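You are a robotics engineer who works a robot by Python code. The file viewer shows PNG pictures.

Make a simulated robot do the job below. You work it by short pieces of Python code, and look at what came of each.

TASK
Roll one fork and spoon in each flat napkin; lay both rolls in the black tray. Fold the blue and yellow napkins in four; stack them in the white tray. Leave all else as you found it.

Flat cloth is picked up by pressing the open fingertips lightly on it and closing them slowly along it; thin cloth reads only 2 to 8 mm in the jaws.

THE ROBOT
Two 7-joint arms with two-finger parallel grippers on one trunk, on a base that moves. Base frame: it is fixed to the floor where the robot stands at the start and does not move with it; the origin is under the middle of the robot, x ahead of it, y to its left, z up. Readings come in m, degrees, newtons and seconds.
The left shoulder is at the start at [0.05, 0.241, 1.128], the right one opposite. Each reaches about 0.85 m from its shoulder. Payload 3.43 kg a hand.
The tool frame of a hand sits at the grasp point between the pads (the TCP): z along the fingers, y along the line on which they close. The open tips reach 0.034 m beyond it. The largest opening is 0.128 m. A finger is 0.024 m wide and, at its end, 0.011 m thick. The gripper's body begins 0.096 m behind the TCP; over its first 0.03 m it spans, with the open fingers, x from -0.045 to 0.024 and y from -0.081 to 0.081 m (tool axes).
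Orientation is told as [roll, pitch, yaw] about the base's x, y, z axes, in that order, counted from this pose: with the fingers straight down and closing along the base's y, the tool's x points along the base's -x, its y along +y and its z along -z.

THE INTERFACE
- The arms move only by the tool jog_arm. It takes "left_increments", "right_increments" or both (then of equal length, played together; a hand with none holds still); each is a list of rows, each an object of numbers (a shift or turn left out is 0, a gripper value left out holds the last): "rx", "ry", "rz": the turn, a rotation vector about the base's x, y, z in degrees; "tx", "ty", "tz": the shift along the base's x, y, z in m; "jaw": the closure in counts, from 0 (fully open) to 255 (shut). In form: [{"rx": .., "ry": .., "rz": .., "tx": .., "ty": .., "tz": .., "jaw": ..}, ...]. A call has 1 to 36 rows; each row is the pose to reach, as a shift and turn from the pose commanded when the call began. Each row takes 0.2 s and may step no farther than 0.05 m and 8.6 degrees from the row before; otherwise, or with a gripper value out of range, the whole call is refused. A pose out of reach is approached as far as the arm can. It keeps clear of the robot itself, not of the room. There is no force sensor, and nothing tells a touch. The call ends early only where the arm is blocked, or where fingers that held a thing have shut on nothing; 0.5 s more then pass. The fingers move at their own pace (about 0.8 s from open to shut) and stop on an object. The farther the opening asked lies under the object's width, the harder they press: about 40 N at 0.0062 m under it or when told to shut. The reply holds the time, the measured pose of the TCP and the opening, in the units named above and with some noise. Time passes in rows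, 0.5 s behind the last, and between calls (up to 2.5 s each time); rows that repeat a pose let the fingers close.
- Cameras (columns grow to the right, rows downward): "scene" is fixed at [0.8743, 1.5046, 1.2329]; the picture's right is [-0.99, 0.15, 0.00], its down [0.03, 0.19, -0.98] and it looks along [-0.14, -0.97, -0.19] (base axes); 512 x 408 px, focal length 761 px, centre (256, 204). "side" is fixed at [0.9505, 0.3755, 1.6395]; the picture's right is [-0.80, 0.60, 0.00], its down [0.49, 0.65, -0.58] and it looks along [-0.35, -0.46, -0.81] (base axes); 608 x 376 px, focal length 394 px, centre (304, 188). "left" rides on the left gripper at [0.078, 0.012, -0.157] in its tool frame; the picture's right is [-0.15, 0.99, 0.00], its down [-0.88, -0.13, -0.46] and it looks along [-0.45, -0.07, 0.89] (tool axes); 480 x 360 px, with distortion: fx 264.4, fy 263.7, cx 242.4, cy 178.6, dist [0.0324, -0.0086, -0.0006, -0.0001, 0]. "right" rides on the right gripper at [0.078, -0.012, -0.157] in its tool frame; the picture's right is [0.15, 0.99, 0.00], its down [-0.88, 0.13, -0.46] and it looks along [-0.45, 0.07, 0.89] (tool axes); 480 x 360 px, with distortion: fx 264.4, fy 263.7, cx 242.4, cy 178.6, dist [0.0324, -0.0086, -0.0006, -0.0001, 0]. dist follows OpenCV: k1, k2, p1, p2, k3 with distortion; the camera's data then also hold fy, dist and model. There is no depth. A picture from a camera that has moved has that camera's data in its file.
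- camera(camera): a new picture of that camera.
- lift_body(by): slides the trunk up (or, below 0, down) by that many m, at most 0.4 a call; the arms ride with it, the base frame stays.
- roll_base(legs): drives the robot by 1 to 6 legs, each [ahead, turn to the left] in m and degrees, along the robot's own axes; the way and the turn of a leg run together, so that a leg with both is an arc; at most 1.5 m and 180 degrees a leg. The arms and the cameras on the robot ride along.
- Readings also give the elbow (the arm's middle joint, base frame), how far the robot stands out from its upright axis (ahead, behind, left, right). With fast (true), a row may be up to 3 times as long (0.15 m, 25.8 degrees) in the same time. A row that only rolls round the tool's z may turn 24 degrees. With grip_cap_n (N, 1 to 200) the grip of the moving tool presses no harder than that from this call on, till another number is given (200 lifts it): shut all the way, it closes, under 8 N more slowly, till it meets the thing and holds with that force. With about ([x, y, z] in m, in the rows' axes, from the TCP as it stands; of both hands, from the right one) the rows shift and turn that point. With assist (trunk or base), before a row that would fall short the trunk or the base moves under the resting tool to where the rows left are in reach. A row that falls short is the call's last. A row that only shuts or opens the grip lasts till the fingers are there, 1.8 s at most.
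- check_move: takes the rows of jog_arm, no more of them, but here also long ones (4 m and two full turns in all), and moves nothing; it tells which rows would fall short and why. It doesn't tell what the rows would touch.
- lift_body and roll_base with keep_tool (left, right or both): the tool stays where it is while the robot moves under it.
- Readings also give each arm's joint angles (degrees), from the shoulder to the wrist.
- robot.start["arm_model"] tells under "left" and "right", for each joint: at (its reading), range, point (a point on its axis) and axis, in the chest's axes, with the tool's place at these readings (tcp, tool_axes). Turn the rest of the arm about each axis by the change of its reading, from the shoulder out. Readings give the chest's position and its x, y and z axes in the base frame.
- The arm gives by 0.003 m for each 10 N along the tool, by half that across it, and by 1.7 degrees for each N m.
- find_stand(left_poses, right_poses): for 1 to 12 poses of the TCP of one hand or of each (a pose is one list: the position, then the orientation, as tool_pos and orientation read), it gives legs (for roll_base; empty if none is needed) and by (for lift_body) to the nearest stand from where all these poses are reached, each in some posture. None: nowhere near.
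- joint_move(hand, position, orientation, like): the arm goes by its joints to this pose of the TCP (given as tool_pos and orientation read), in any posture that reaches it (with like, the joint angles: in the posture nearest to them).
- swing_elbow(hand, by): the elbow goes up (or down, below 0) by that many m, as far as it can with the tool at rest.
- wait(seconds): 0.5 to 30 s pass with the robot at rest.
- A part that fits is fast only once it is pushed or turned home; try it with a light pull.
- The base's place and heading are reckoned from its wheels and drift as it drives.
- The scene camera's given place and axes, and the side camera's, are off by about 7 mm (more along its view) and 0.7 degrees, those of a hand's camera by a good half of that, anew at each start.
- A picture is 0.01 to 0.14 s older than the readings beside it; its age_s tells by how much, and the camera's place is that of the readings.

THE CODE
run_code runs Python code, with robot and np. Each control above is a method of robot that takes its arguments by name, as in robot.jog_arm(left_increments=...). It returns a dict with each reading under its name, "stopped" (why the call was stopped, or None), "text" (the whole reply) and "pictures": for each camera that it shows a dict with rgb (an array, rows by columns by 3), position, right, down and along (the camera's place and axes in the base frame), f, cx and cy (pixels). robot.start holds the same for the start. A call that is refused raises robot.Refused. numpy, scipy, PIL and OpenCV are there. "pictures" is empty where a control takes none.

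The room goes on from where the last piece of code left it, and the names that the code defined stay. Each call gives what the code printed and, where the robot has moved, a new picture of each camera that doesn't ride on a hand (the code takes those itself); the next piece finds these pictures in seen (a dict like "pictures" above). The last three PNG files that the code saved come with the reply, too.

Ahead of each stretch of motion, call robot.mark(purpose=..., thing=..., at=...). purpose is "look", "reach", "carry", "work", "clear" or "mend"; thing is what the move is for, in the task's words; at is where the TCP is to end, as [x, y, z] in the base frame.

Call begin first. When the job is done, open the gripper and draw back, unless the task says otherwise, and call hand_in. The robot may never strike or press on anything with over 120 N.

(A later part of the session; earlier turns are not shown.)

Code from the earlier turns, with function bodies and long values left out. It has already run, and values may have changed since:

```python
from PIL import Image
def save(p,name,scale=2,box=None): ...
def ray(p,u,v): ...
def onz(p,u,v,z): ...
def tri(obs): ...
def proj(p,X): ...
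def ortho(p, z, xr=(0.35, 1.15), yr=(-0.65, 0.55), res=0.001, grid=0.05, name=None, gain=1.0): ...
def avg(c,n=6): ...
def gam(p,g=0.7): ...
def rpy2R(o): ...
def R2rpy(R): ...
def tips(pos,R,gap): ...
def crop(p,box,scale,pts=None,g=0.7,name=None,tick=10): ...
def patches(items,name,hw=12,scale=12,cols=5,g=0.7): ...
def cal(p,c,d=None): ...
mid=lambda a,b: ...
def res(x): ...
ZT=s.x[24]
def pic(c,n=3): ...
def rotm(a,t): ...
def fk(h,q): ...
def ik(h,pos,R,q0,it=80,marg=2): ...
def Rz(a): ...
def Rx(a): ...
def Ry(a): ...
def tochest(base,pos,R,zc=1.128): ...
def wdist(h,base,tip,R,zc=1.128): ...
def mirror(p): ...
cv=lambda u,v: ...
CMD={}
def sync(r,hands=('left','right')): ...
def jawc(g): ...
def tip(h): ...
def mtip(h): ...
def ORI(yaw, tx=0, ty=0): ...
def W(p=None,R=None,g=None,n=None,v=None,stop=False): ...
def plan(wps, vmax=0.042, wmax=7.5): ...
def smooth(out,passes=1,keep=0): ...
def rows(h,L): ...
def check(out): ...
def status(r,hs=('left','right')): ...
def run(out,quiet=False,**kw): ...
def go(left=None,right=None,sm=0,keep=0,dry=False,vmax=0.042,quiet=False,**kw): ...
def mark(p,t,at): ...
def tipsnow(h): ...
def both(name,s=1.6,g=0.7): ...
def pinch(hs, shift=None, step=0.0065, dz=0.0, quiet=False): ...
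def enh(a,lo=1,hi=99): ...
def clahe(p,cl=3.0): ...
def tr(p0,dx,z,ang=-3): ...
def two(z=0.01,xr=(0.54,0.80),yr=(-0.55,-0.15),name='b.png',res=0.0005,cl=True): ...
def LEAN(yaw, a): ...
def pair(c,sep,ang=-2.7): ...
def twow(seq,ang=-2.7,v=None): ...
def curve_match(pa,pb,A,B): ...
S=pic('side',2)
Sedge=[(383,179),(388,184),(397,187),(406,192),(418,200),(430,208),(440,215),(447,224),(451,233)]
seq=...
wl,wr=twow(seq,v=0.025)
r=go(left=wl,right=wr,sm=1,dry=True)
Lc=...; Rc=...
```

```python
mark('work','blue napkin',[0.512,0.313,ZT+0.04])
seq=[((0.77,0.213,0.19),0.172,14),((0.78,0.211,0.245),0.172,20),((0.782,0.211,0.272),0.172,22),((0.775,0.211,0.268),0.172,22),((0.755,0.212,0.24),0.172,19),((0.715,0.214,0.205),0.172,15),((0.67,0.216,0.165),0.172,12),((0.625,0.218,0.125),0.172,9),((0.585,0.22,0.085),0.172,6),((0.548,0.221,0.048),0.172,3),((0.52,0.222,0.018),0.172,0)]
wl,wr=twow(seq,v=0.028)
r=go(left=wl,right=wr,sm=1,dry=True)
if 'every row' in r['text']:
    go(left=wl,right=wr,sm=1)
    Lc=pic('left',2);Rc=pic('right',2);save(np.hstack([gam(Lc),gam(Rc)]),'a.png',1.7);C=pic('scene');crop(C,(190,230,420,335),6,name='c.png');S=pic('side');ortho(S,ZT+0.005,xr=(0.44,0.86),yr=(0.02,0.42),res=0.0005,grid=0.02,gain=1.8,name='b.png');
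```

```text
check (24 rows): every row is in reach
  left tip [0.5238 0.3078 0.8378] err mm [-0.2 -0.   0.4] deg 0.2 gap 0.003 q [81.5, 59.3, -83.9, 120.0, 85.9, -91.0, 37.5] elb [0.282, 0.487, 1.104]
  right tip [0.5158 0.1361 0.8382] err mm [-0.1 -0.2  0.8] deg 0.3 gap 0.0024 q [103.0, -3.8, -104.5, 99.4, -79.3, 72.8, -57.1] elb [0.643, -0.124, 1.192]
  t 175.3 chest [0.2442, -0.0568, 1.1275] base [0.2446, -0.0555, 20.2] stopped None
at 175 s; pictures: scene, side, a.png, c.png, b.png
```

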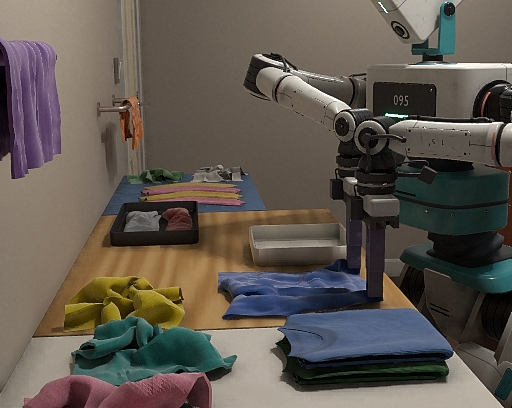

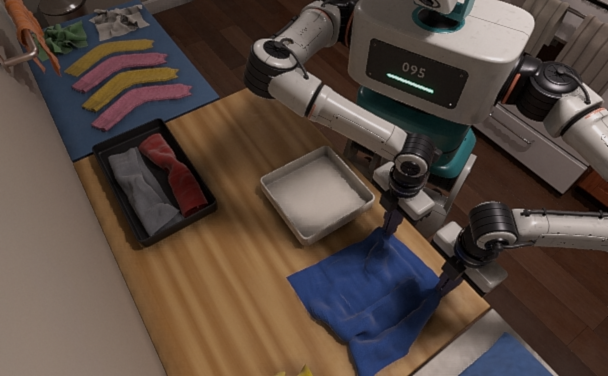

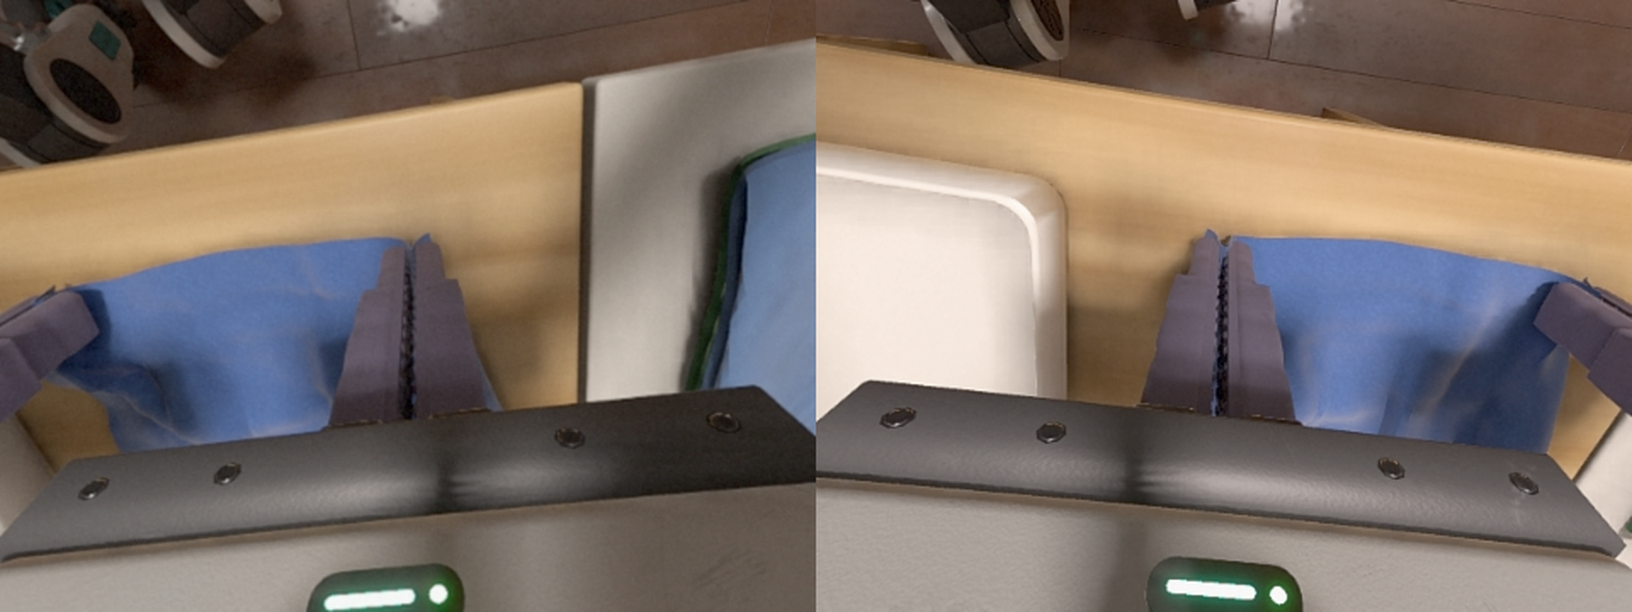

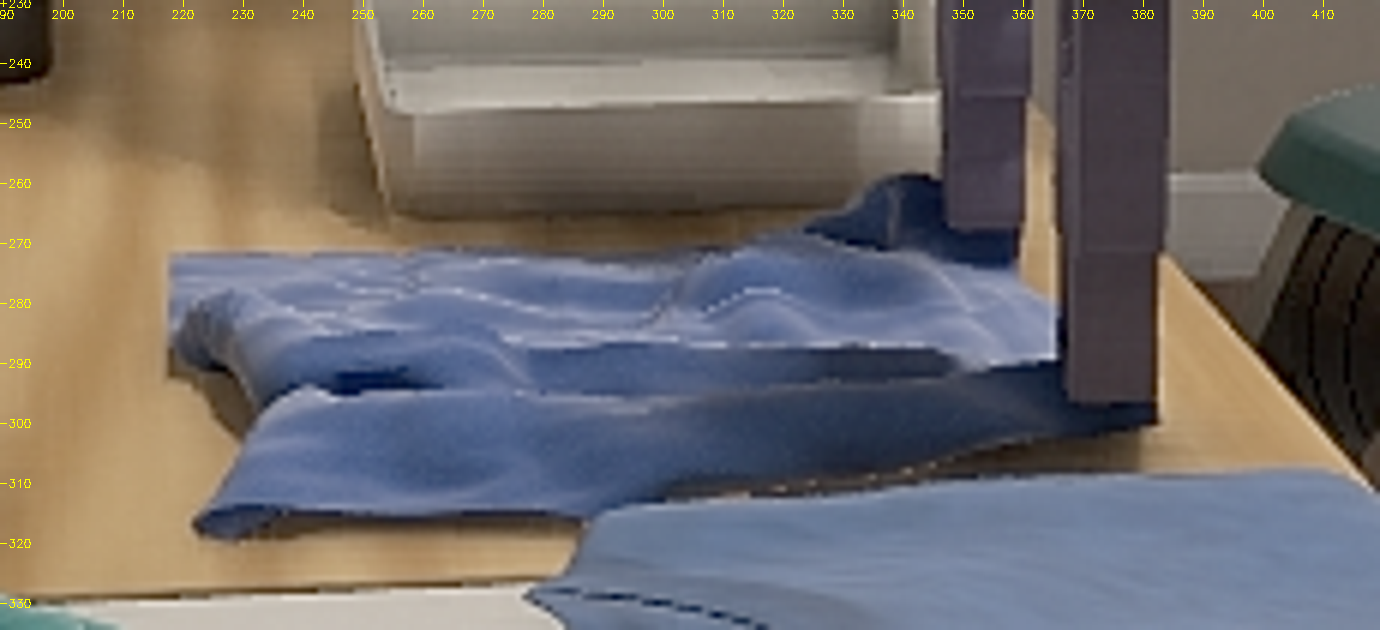

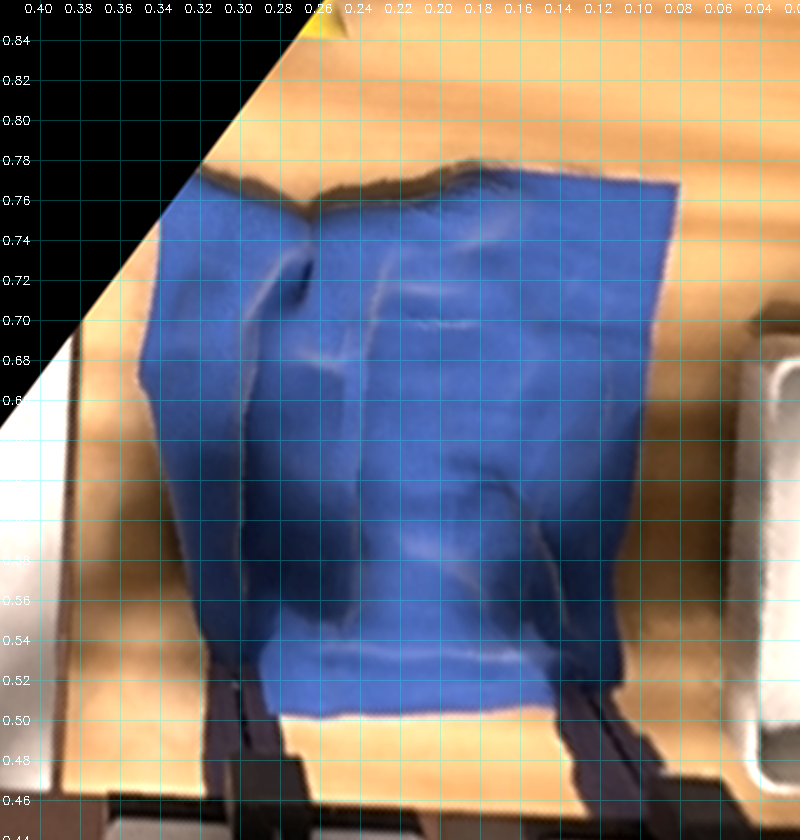

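```python
def spread(hs,dirs,g1=0.04,shift=0.022,n=5,quiet=False):
    out={}
    for h in hs:
        d=np.array(dirs[h],float);gl=list(np.linspace(0.004,g1,n+1)[1:])+[g1];fr=[0]+list(np.linspace(0,1,n+1)[1:])
        out[h]=[(CMD[h]['p']+d*shift*f,CMD[h]['R'],jawc(g)) for g,f in zip(gl,fr)]
    return run(out,quiet=quiet)
wl,wr=twow([((0.508,0.222,0.007),0.176,0),((0.505,0.222,0.0006),0.178,0)])
go(left=wl,right=wr)
ey=np.array([0.047,0.999,0])
mark('work','blue napkin',[0.51,0.335,ZT+0.035])
spread(['left','right'],{'left':ey,'right':-ey},g1=0.04,shift=0.023)
Lc=pic('left',2);Rc=pic('right',2);save(np.hstack([gam(Lc),gam(Rc)]),'a.png',1.7);C=pic('scene');crop(C,(190,230,420,335),6,name='c.png');S=pic('side');ortho(S,ZT+0.005,xr=(0.44,0.86),yr=(0.02,0.42),res=0.0005,grid=0.02,gain=1.8,name='b.png');
```

```text
left tip [0.5107 0.3106 0.8227] err mm [ 1.3 -0.2  2.7] deg 0.4 gap 0.003 q [79.3, 61.9, -84.7, 122.6, 83.5, -88.8, 37.5] elb [0.268, 0.49, 1.099]
  right tip [0.501  0.1329 0.8209] err mm [ 0.2 -0.4  0.9] deg 0.3 gap 0.0024 q [101.7, -5.2, -106.1, 101.1, -81.5, 71.0, -53.8] elb [0.641, -0.117, 1.185]
  t 176.2 chest [0.2442, -0.0571, 1.1276] base [0.2447, -0.0555, 20.2] stopped None
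  left tip [0.51   0.3325 0.8216] err mm [-0.4 -1.3  1.6] deg 0.3 gap 0.0399 q [79.0, 64.4, -84.3, 120.6, 83.8, -88.5, 32.9] elb [0.255, 0.493, 1.1]
  right tip [0.4994 0.1107 0.821 ] err mm [-0.4  0.4  1. ] deg 0.4 gap 0.0396 q [102.5, -2.0, -106.5, 106.6, -82.6, 70.2, -51.5] elb [0.649, -0.133, 1.189]
  t 178.1 chest [0.2441, -0.0571, 1.1274] base [0.2446, -0.0555, 20.2] stopped None
at 178 s; pictures: scene, side, a.png, c.png, b.png
```

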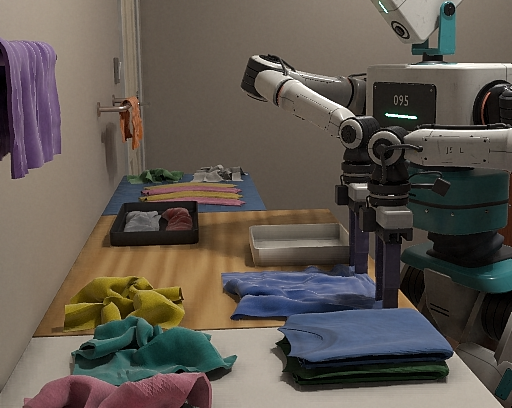

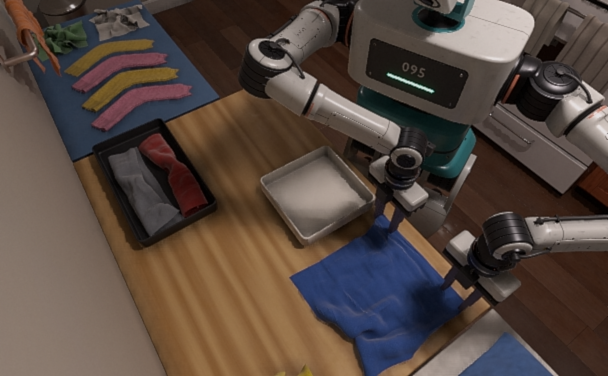

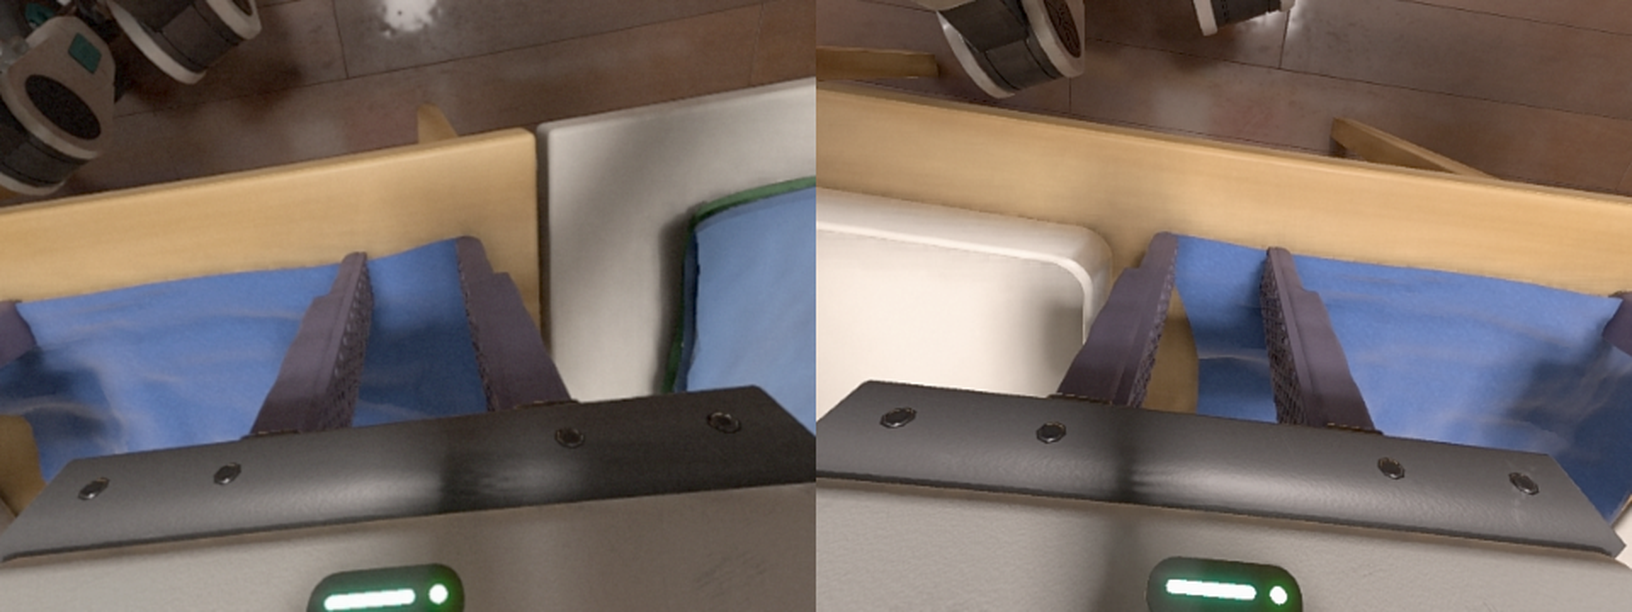

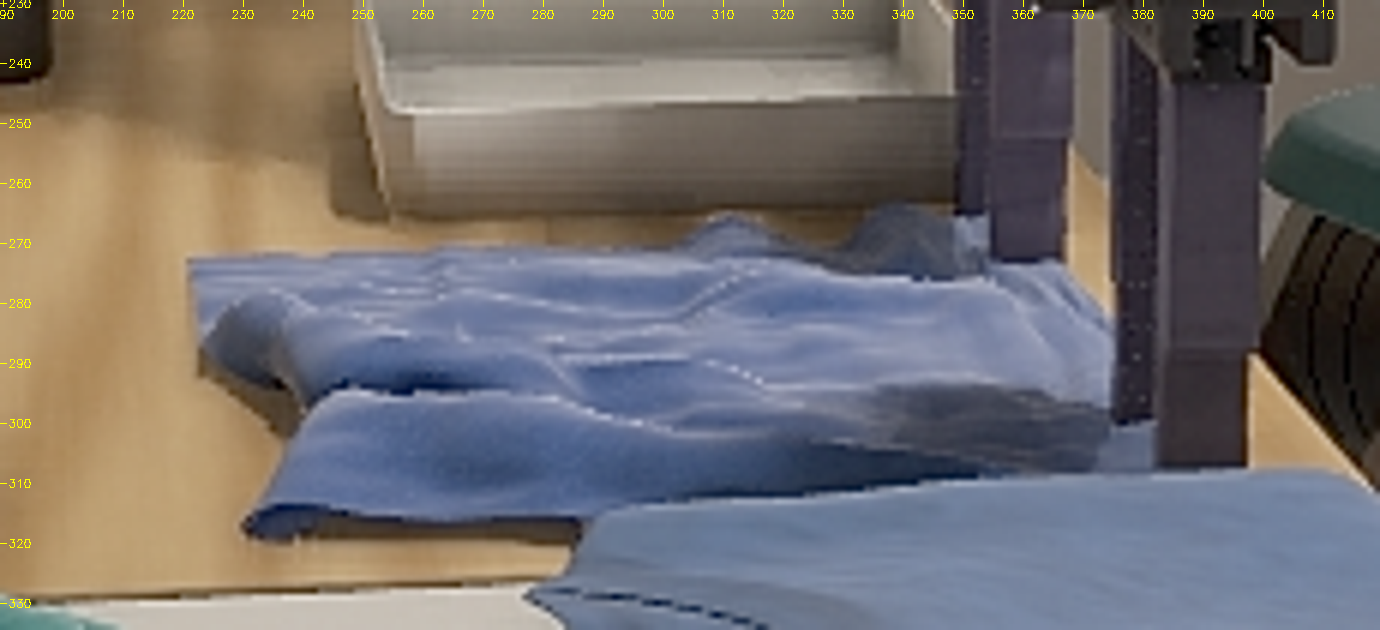

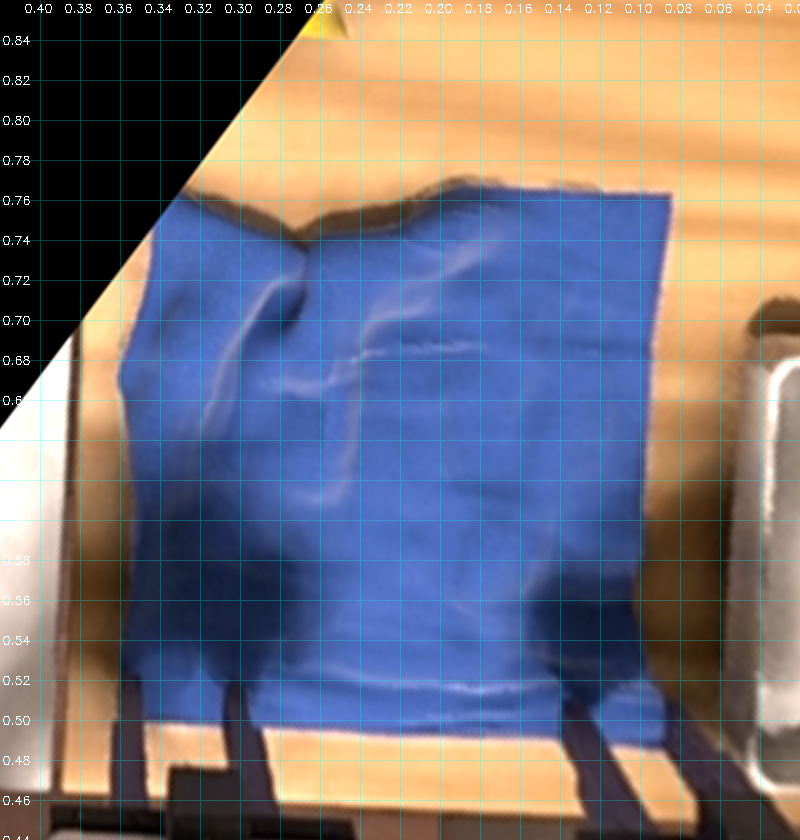

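```python
mark('reach','blue napkin',[0.75,0.31,ZT+0.11])
pl,pr=tip('left'),tip('right')
wl=[W(pl+[0.003,0,0.03],n=2),W([0.735,0.305,ZT+0.08],ORI(-93),0.036)]
wr=[W(pr+[0.003,0,0.03],n=2),W([0.735,0.115,ZT+0.08],ORI(-93),0.036)]
r=go(left=wl,right=wr,dry=True)
if 'every row' in r['text']:
    go(left=wl,right=wr)
    Lc=pic('left',3);Rc=pic('right',3);save(np.hstack([gam(Lc),gam(Rc)]),'a.png',1.7);C=pic('scene');crop(C,(190,230,420,335),6,name='c.png');two(0.004,xr=(0.46,0.84),yr=(0.02,0.42),cl=False)
```

```text
check (15 rows): every row is in reach
  left tip [0.735  0.3052 0.8996] err mm [-0.1  0.1  0.2] deg 0.2 gap 0.0375 q [91.0, 23.0, -83.2, 62.8, 87.5, -96.8, -73.7] elb [0.447, 0.385, 1.135]
  right tip [0.735  0.1149 0.8995] err mm [ 0.2 -0.1  0.1] deg 0.3 gap 0.0369 q [107.0, 5.5, -109.5, 68.5, -67.1, 80.5, -8.6] elb [0.659, -0.173, 1.212]
  t 181.7 chest [0.2442, -0.0564, 1.1271] base [0.2446, -0.0555, 20.2] stopped None
at 182 s; pictures: scene, side, a.png, c.png, b.png
```

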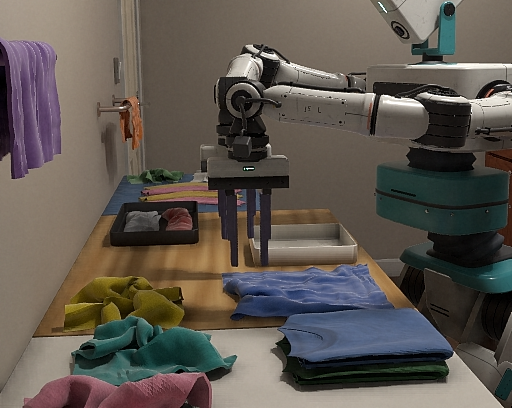

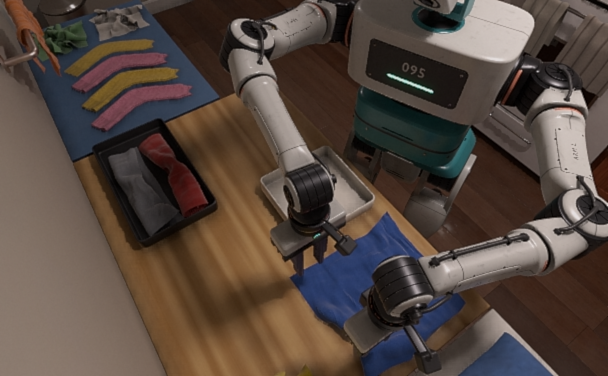

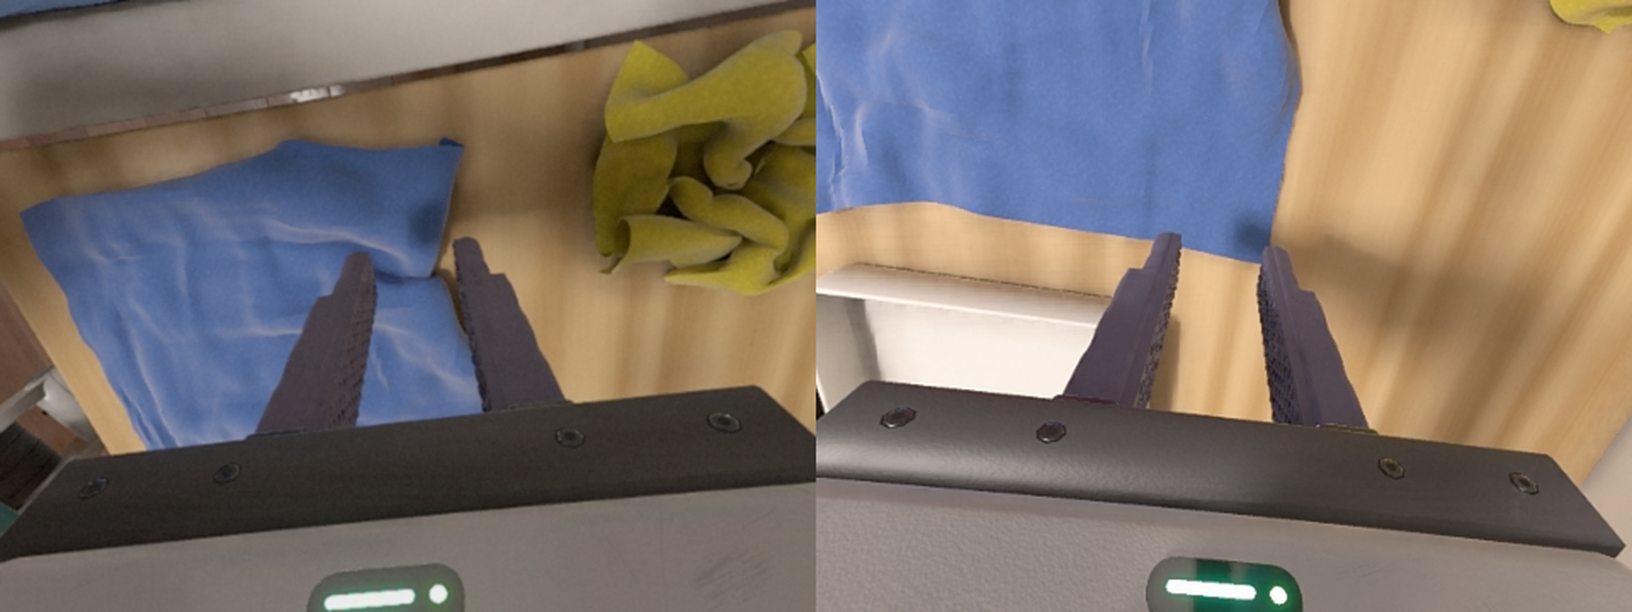

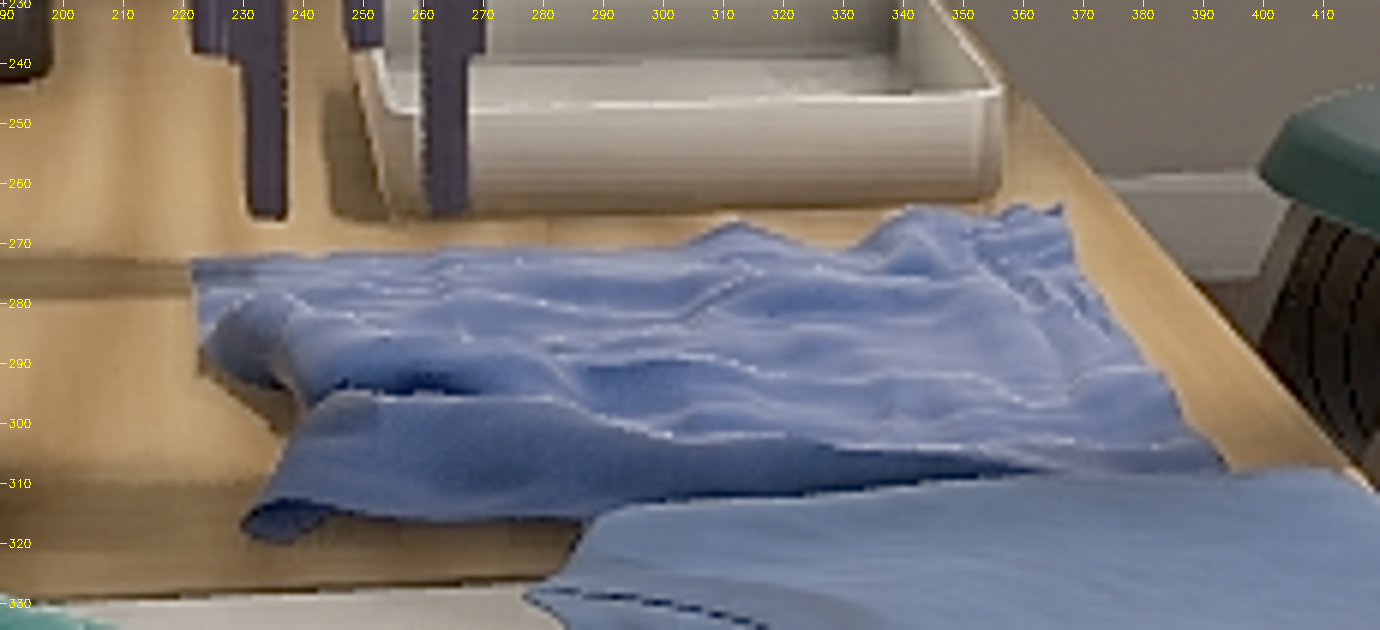

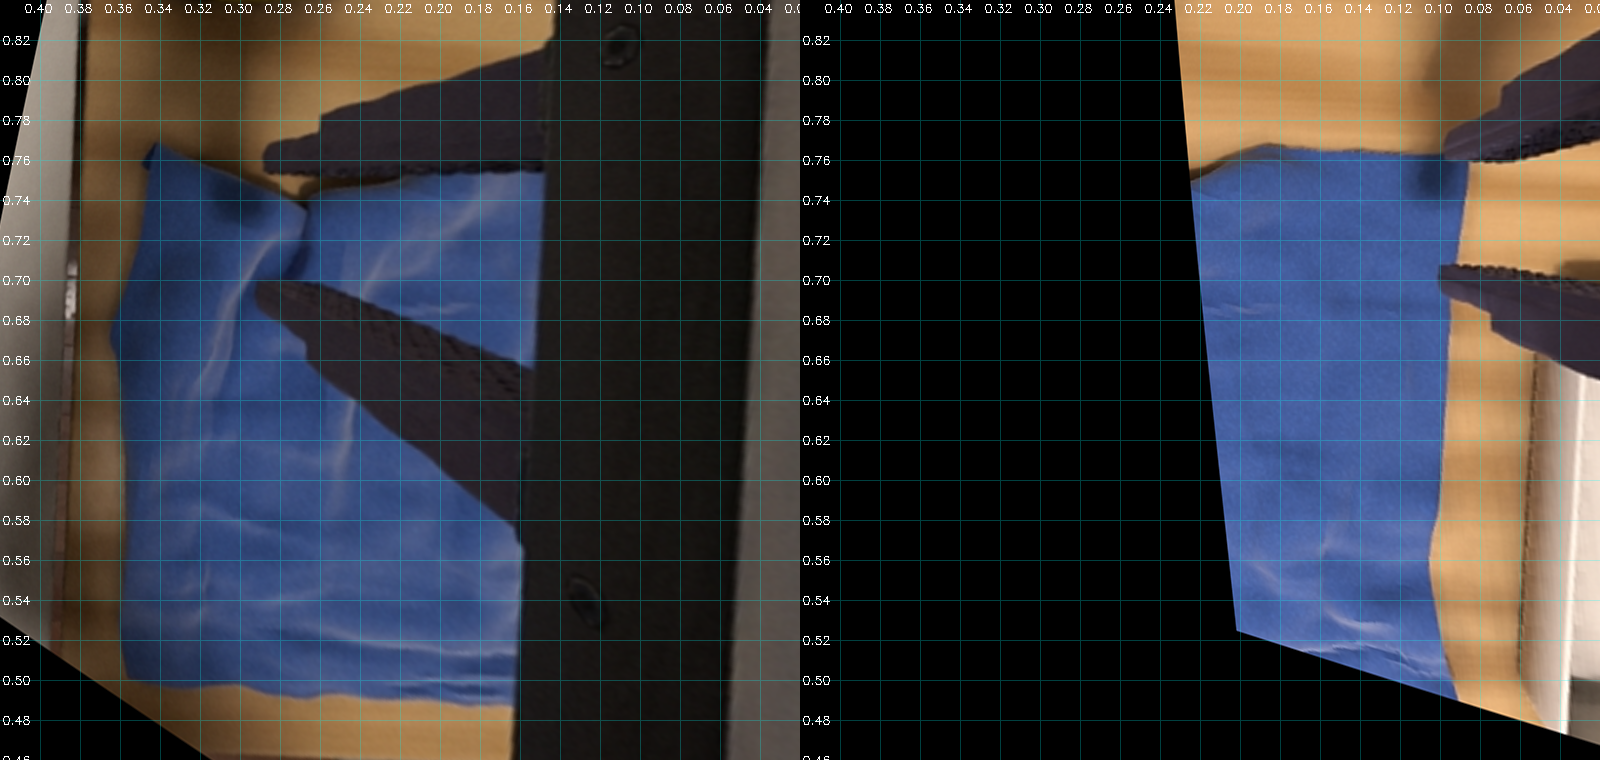

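```python
mark('reach','blue napkin',[0.756,0.328,ZT+0.034])
go(left=[W([0.755,0.327,ZT+0.03],ORI(-96),0.029,n=2),W([0.756,0.328,ZT+0.012],n=1),W([0.756,0.328,ZT+0.0002],n=2)],right=[W([0.738,0.103,ZT+0.03],ORI(-92),0.036,n=2),W([0.738,0.102,ZT+0.012],n=1),W([0.738,0.102,ZT-0.0002],n=2)])
Lc=pic('left',1);Rc=pic('right',1);a=np.hstack([crop(Lc,(170,90,330,220),5),crop(Rc,(170,90,330,220),5)])
mark('work','blue napkin',[0.53,0.343,ZT+0.04])
pinch(['left','right'],{'left':[-0.008,0.0006,0],'right':[-0.012,0.0006,0]})
Lc=pic('left',1);Rc=pic('right',1);Image.fromarray(np.vstack([a,np.hstack([crop(Lc,(170,90,330,220),5),crop(Rc,(170,90,330,220),5)])])).save('a.png')
```

```text
left tip [0.7561 0.3281 0.8214] err mm [0.1 0.  1.8] deg 0.3 gap 0.0294 q [84.1, 19.2, -84.5, 51.0, 83.4, -89.3, -84.3] elb [0.459, 0.368, 1.097]
  right tip [0.7379 0.1024 0.8209] err mm [-0.2  0.3  1.7] deg 0.1 gap 0.0357 q [101.1, 6.7, -114.7, 71.5, -71.3, 71.9, -8.3] elb [0.668, -0.177, 1.177]
  t 183.5 chest [0.2438, -0.057, 1.126] base [0.2446, -0.0555, 20.2] stopped None
  left tip [0.7485 0.3284 0.8217] err mm [ 0.3 -0.3  2.1] deg 0.5 gap 0.0021 q [84.6, 21.7, -86.3, 55.5, 84.7, -88.3, -82.8] elb [0.451, 0.379, 1.1]
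  right tip [0.7268 0.1029 0.8209] err mm [0.6 0.1 1.7] deg 0.4 gap 0.0021 q [101.7, 7.1, -114.8, 74.6, -72.1, 71.0, -5.7] elb [0.668, -0.179, 1.181]
  t 189.9 chest [0.2439, -0.057, 1.1266] base [0.2446, -0.0555, 20.2] stopped None
at 190 s; pictures: scene, side, a.png
```

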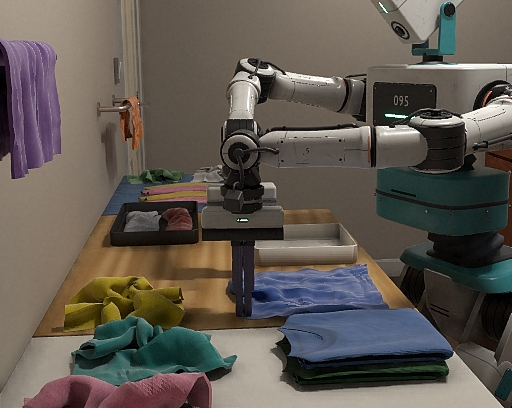

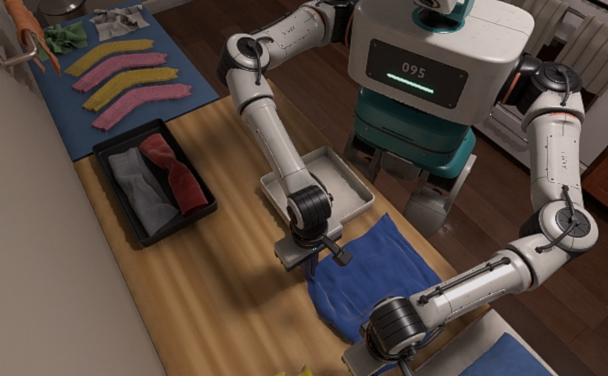

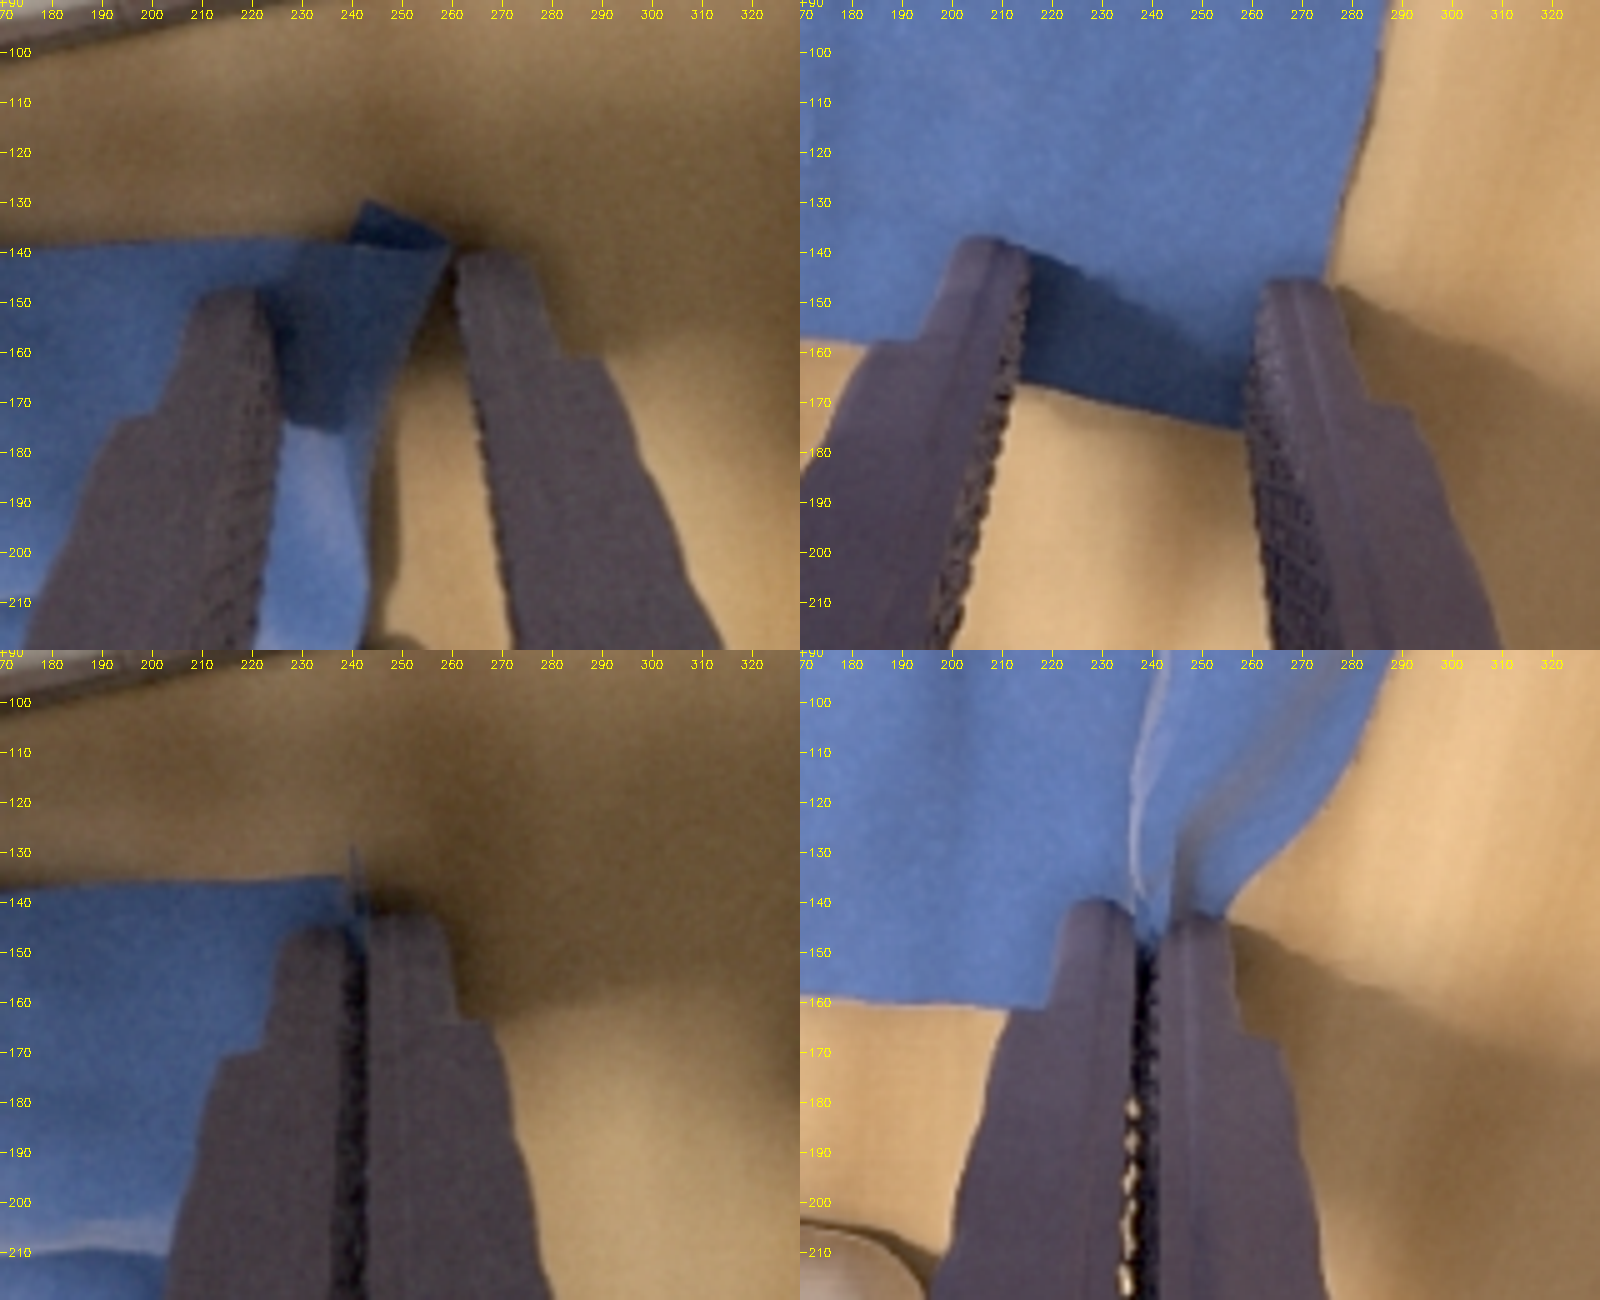

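```python
pl,pr=tip('left'),tip('right')
def arcw(p0,p1,H,ss,yaw0,yaw1,lean):
    w=[]
    for s in ss:
        a=np.pi*s;f=(1-np.cos(a))/2*0.8+0.2*s;p=p0+(np.array(p1)-p0)*f;p[2]=ZT+0.002+H*np.sin(a)
        p[1]=p0[1]+(p1[1]-p0[1])*min(1,s*2.5)
        w.append(W(p,ORI(yaw0+(yaw1-yaw0)*min(1,2*s),lean*min(1,s*1.3))))
    return w
ss=[0.07,0.15,0.24,0.33,0.42,0.51,0.6,0.69,0.77]
wl=arcw(pl,[0.536,0.342,ZT],0.078,ss,-96,-93,-28);wr=arcw(pr,[0.522,0.104,ZT],0.078,ss,-92,-93,-18)
r=go(left=wl+[W([0.536,0.342,ZT+0.012])],right=wr+[W([0.522,0.104,ZT+0.01])],dry=True)
if 'every row' in r['text']:
    go(left=wl,right=wr)
    Lc=pic('left',1);Rc=pic('right',1);save(np.hstack([gam(Lc),gam(Rc)]),'a.png',1.7);C=pic('scene',2);crop(C,(230,210,420,335),7,name='c.png');S=pic('side',2);crop(S,(300,190,500,376),5.5,name='b.png',g=0.55)
```

```text
check (11 rows): every row is in reach
  left tip [0.5665 0.3417 0.8727] err mm [-0.4 -0.2 -0.3] deg 0.3 gap 0.0021 q [78.4, 78.1, -81.0, 133.1, 70.0, -67.2, -55.2] elb [0.182, 0.496, 1.113]
  right tip [0.5519 0.104  0.8734] err mm [ 0.2 -0.1  0.4] deg 0.3 gap 0.0018 q [122.3, -7.5, -111.4, 110.5, -80.3, 68.6, 44.5] elb [0.6, -0.12, 1.284]
  t 192.3 chest [0.2446, -0.0568, 1.1269] base [0.2447, -0.0555, 20.2] stopped None
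at 193 s; pictures: scene, side, a.png, c.png, b.png
```

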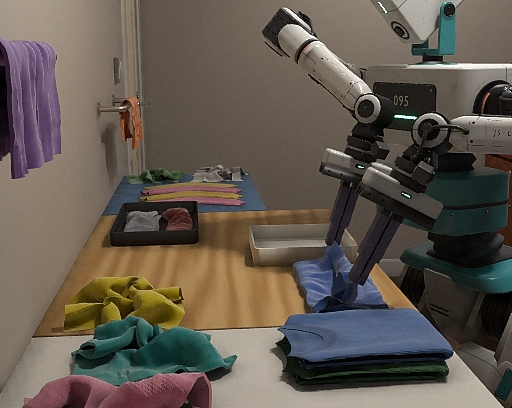

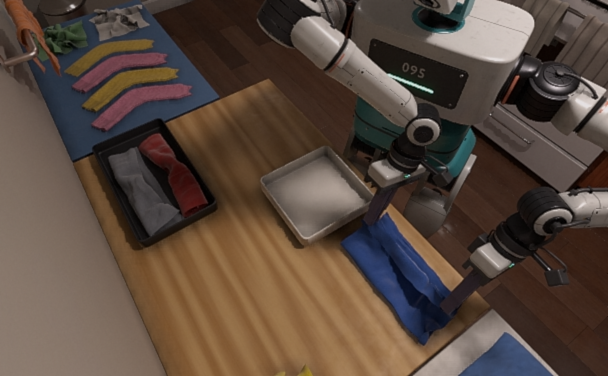

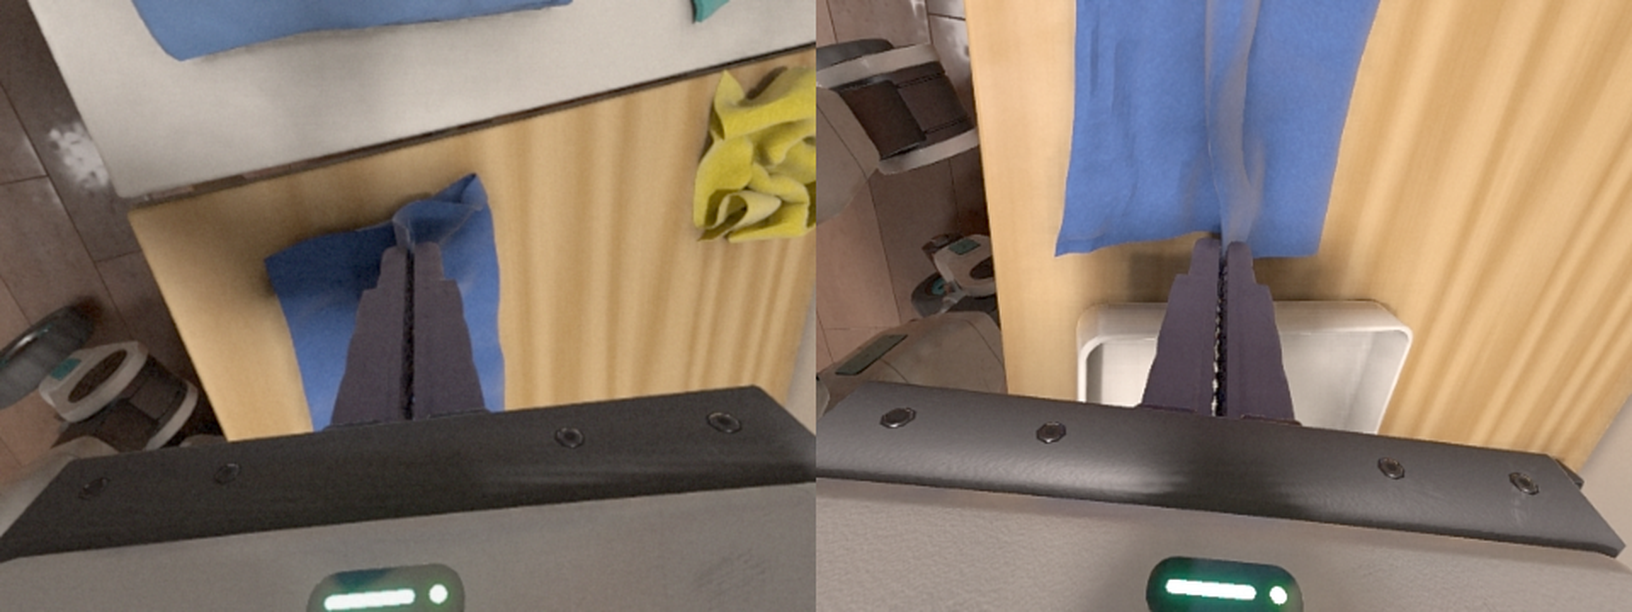

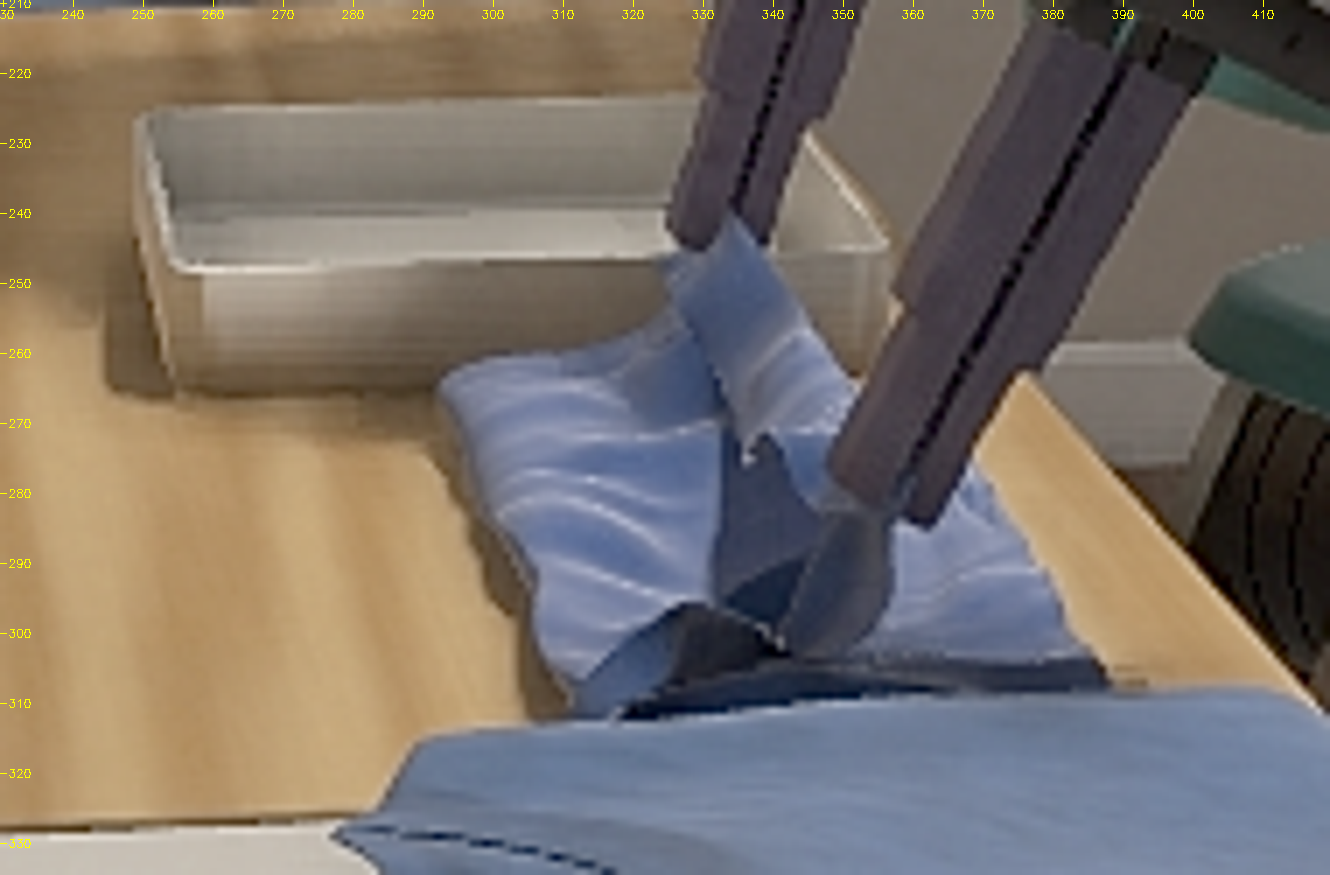

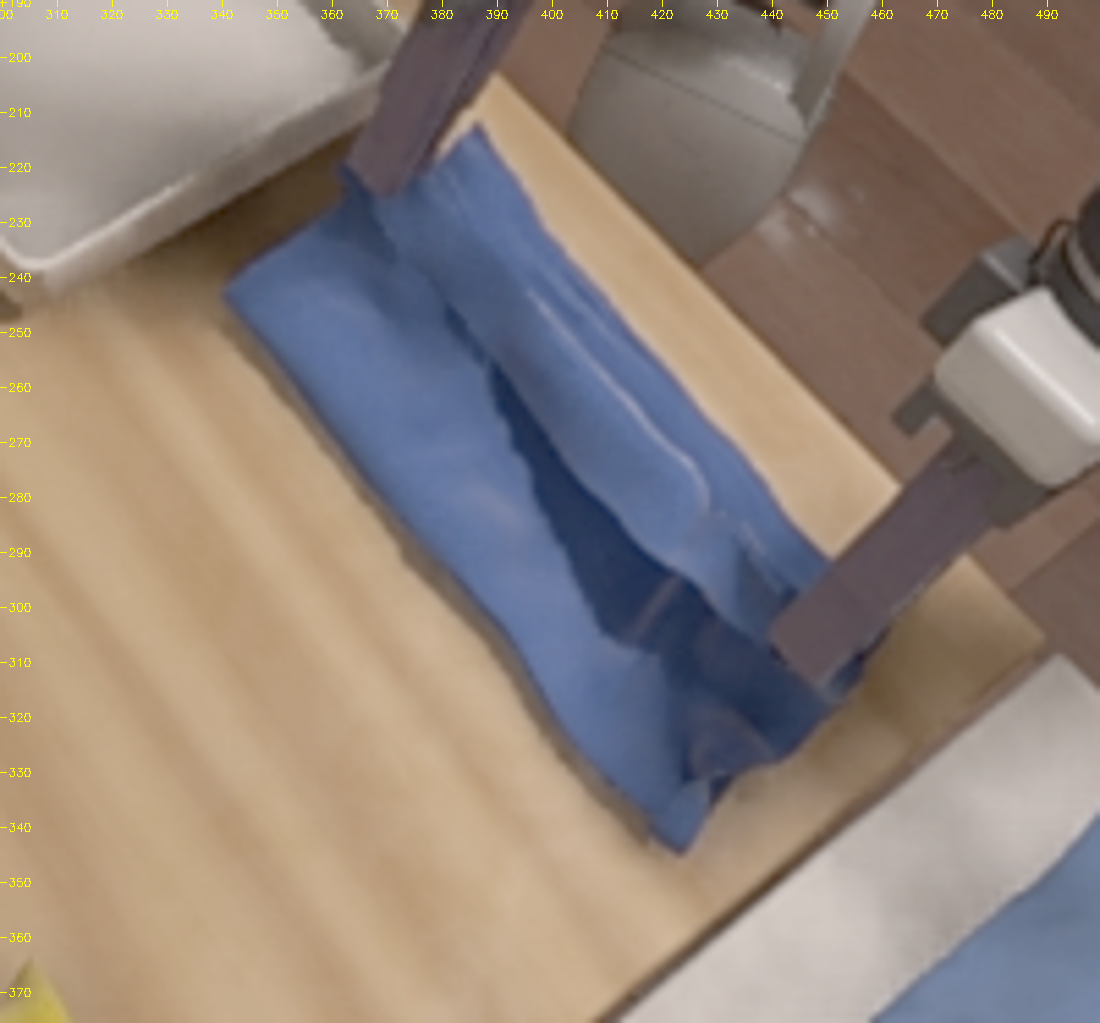

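```python
two(0.004,xr=(0.45,0.70),yr=(0.02,0.42),cl=False)
print(onz(S,340,243,ZT+0.012),onz(S,424,345,ZT+0.012),onz(S,386.5,212,ZT+0.004))
```

```text
[0.623  0.0906 0.8314] [0.6361 0.3605 0.8314] [0.4746 0.0911 0.8234]
at 193 s; pictures: b.png
```

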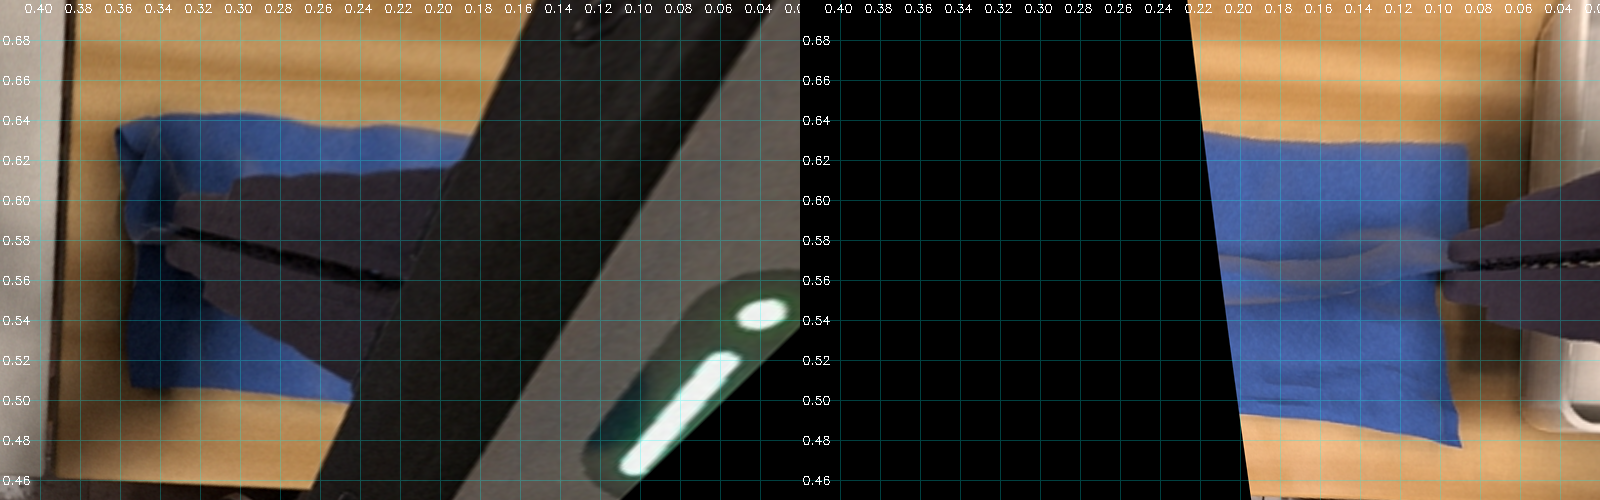

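```python
wl=[W([0.553,0.343,ZT+0.032],ORI(-94,-20),n=1),W([0.545,0.343,ZT+0.013],ORI(-95,-12),n=2)]
wr=[W([0.532,0.104,ZT+0.032],ORI(-94,-14),n=1),W([0.519,0.104,ZT+0.012],ORI(-95,-10),n=2)]
go(left=wl,right=wr)
mark('clear','blue napkin',[0.50,0.345,ZT+0.10])
wl=[W(g=0.028),W(n=1),W([0.52,0.345,ZT+0.012],ORI(-95,-6),n=2),W([0.495,0.347,ZT+0.013],ORI(-95,0),n=2),W([0.50,0.35,ZT+0.075],n=2)]
wr=[W(g=0.028),W(n=1),W([0.494,0.106,ZT+0.011],ORI(-95,-4),n=2),W([0.469,0.108,ZT+0.012],ORI(-95,3),n=2),W([0.485,0.11,ZT+0.075],ORI(-95,0),n=2)]
r=go(left=wl,right=wr,dry=True)
if 'every row' in r['text']:
    go(left=wl,right=wr)
    Lc=pic('left',2);Rc=pic('right',2);save(np.hstack([gam(Lc),gam(Rc)]),'a.png',1.7);C=pic('scene',2);crop(C,(260,230,420,335),8,name='c.png');two(0.005,xr=(0.44,0.70),yr=(0.02,0.42),cl=True)
```

```text
left tip [0.5449 0.3428 0.8325] err mm [-0.1 -0.3 -0. ] deg 0.3 gap 0.0021 q [78.3, 68.9, -82.9, 124.0, 77.2, -79.4, -59.6] elb [0.23, 0.4959, 1.103]
  right tip [0.5188 0.1039 0.8315] err mm [-0.1 -0.2  0.1] deg 0.3 gap 0.0018 q [115.8, -7.9, -113.3, 110.1, -80.7, 63.8, 46.9] elb [0.614, -0.113, 1.252]
  t 194.1 chest [0.2444, -0.0567, 1.1269] base [0.2446, -0.0555, 20.2] stopped None
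check (8 rows): every row is in reach
  left tip [0.4997 0.3504 0.8949] err mm [-0.3  0.3  0.5] deg 0.1 gap 0.0282 q [88.3, 67.5, -80.4, 120.8, 93.5, -97.3, -61.8] elb [0.24, 0.496, 1.126]
  right tip [0.4849 0.1098 0.8948] err mm [-0.1 -0.3  0.4] deg 0.1 gap 0.0279 q [117.2, -2.5, -103.4, 107.6, -67.0, 69.3, 37.9] elb [0.623, -0.139, 1.263]
  t 196.6 chest [0.2445, -0.0567, 1.1267] base [0.2446, -0.0555, 20.2] stopped None
at 197 s; pictures: scene, side, a.png, c.png, b.png
```

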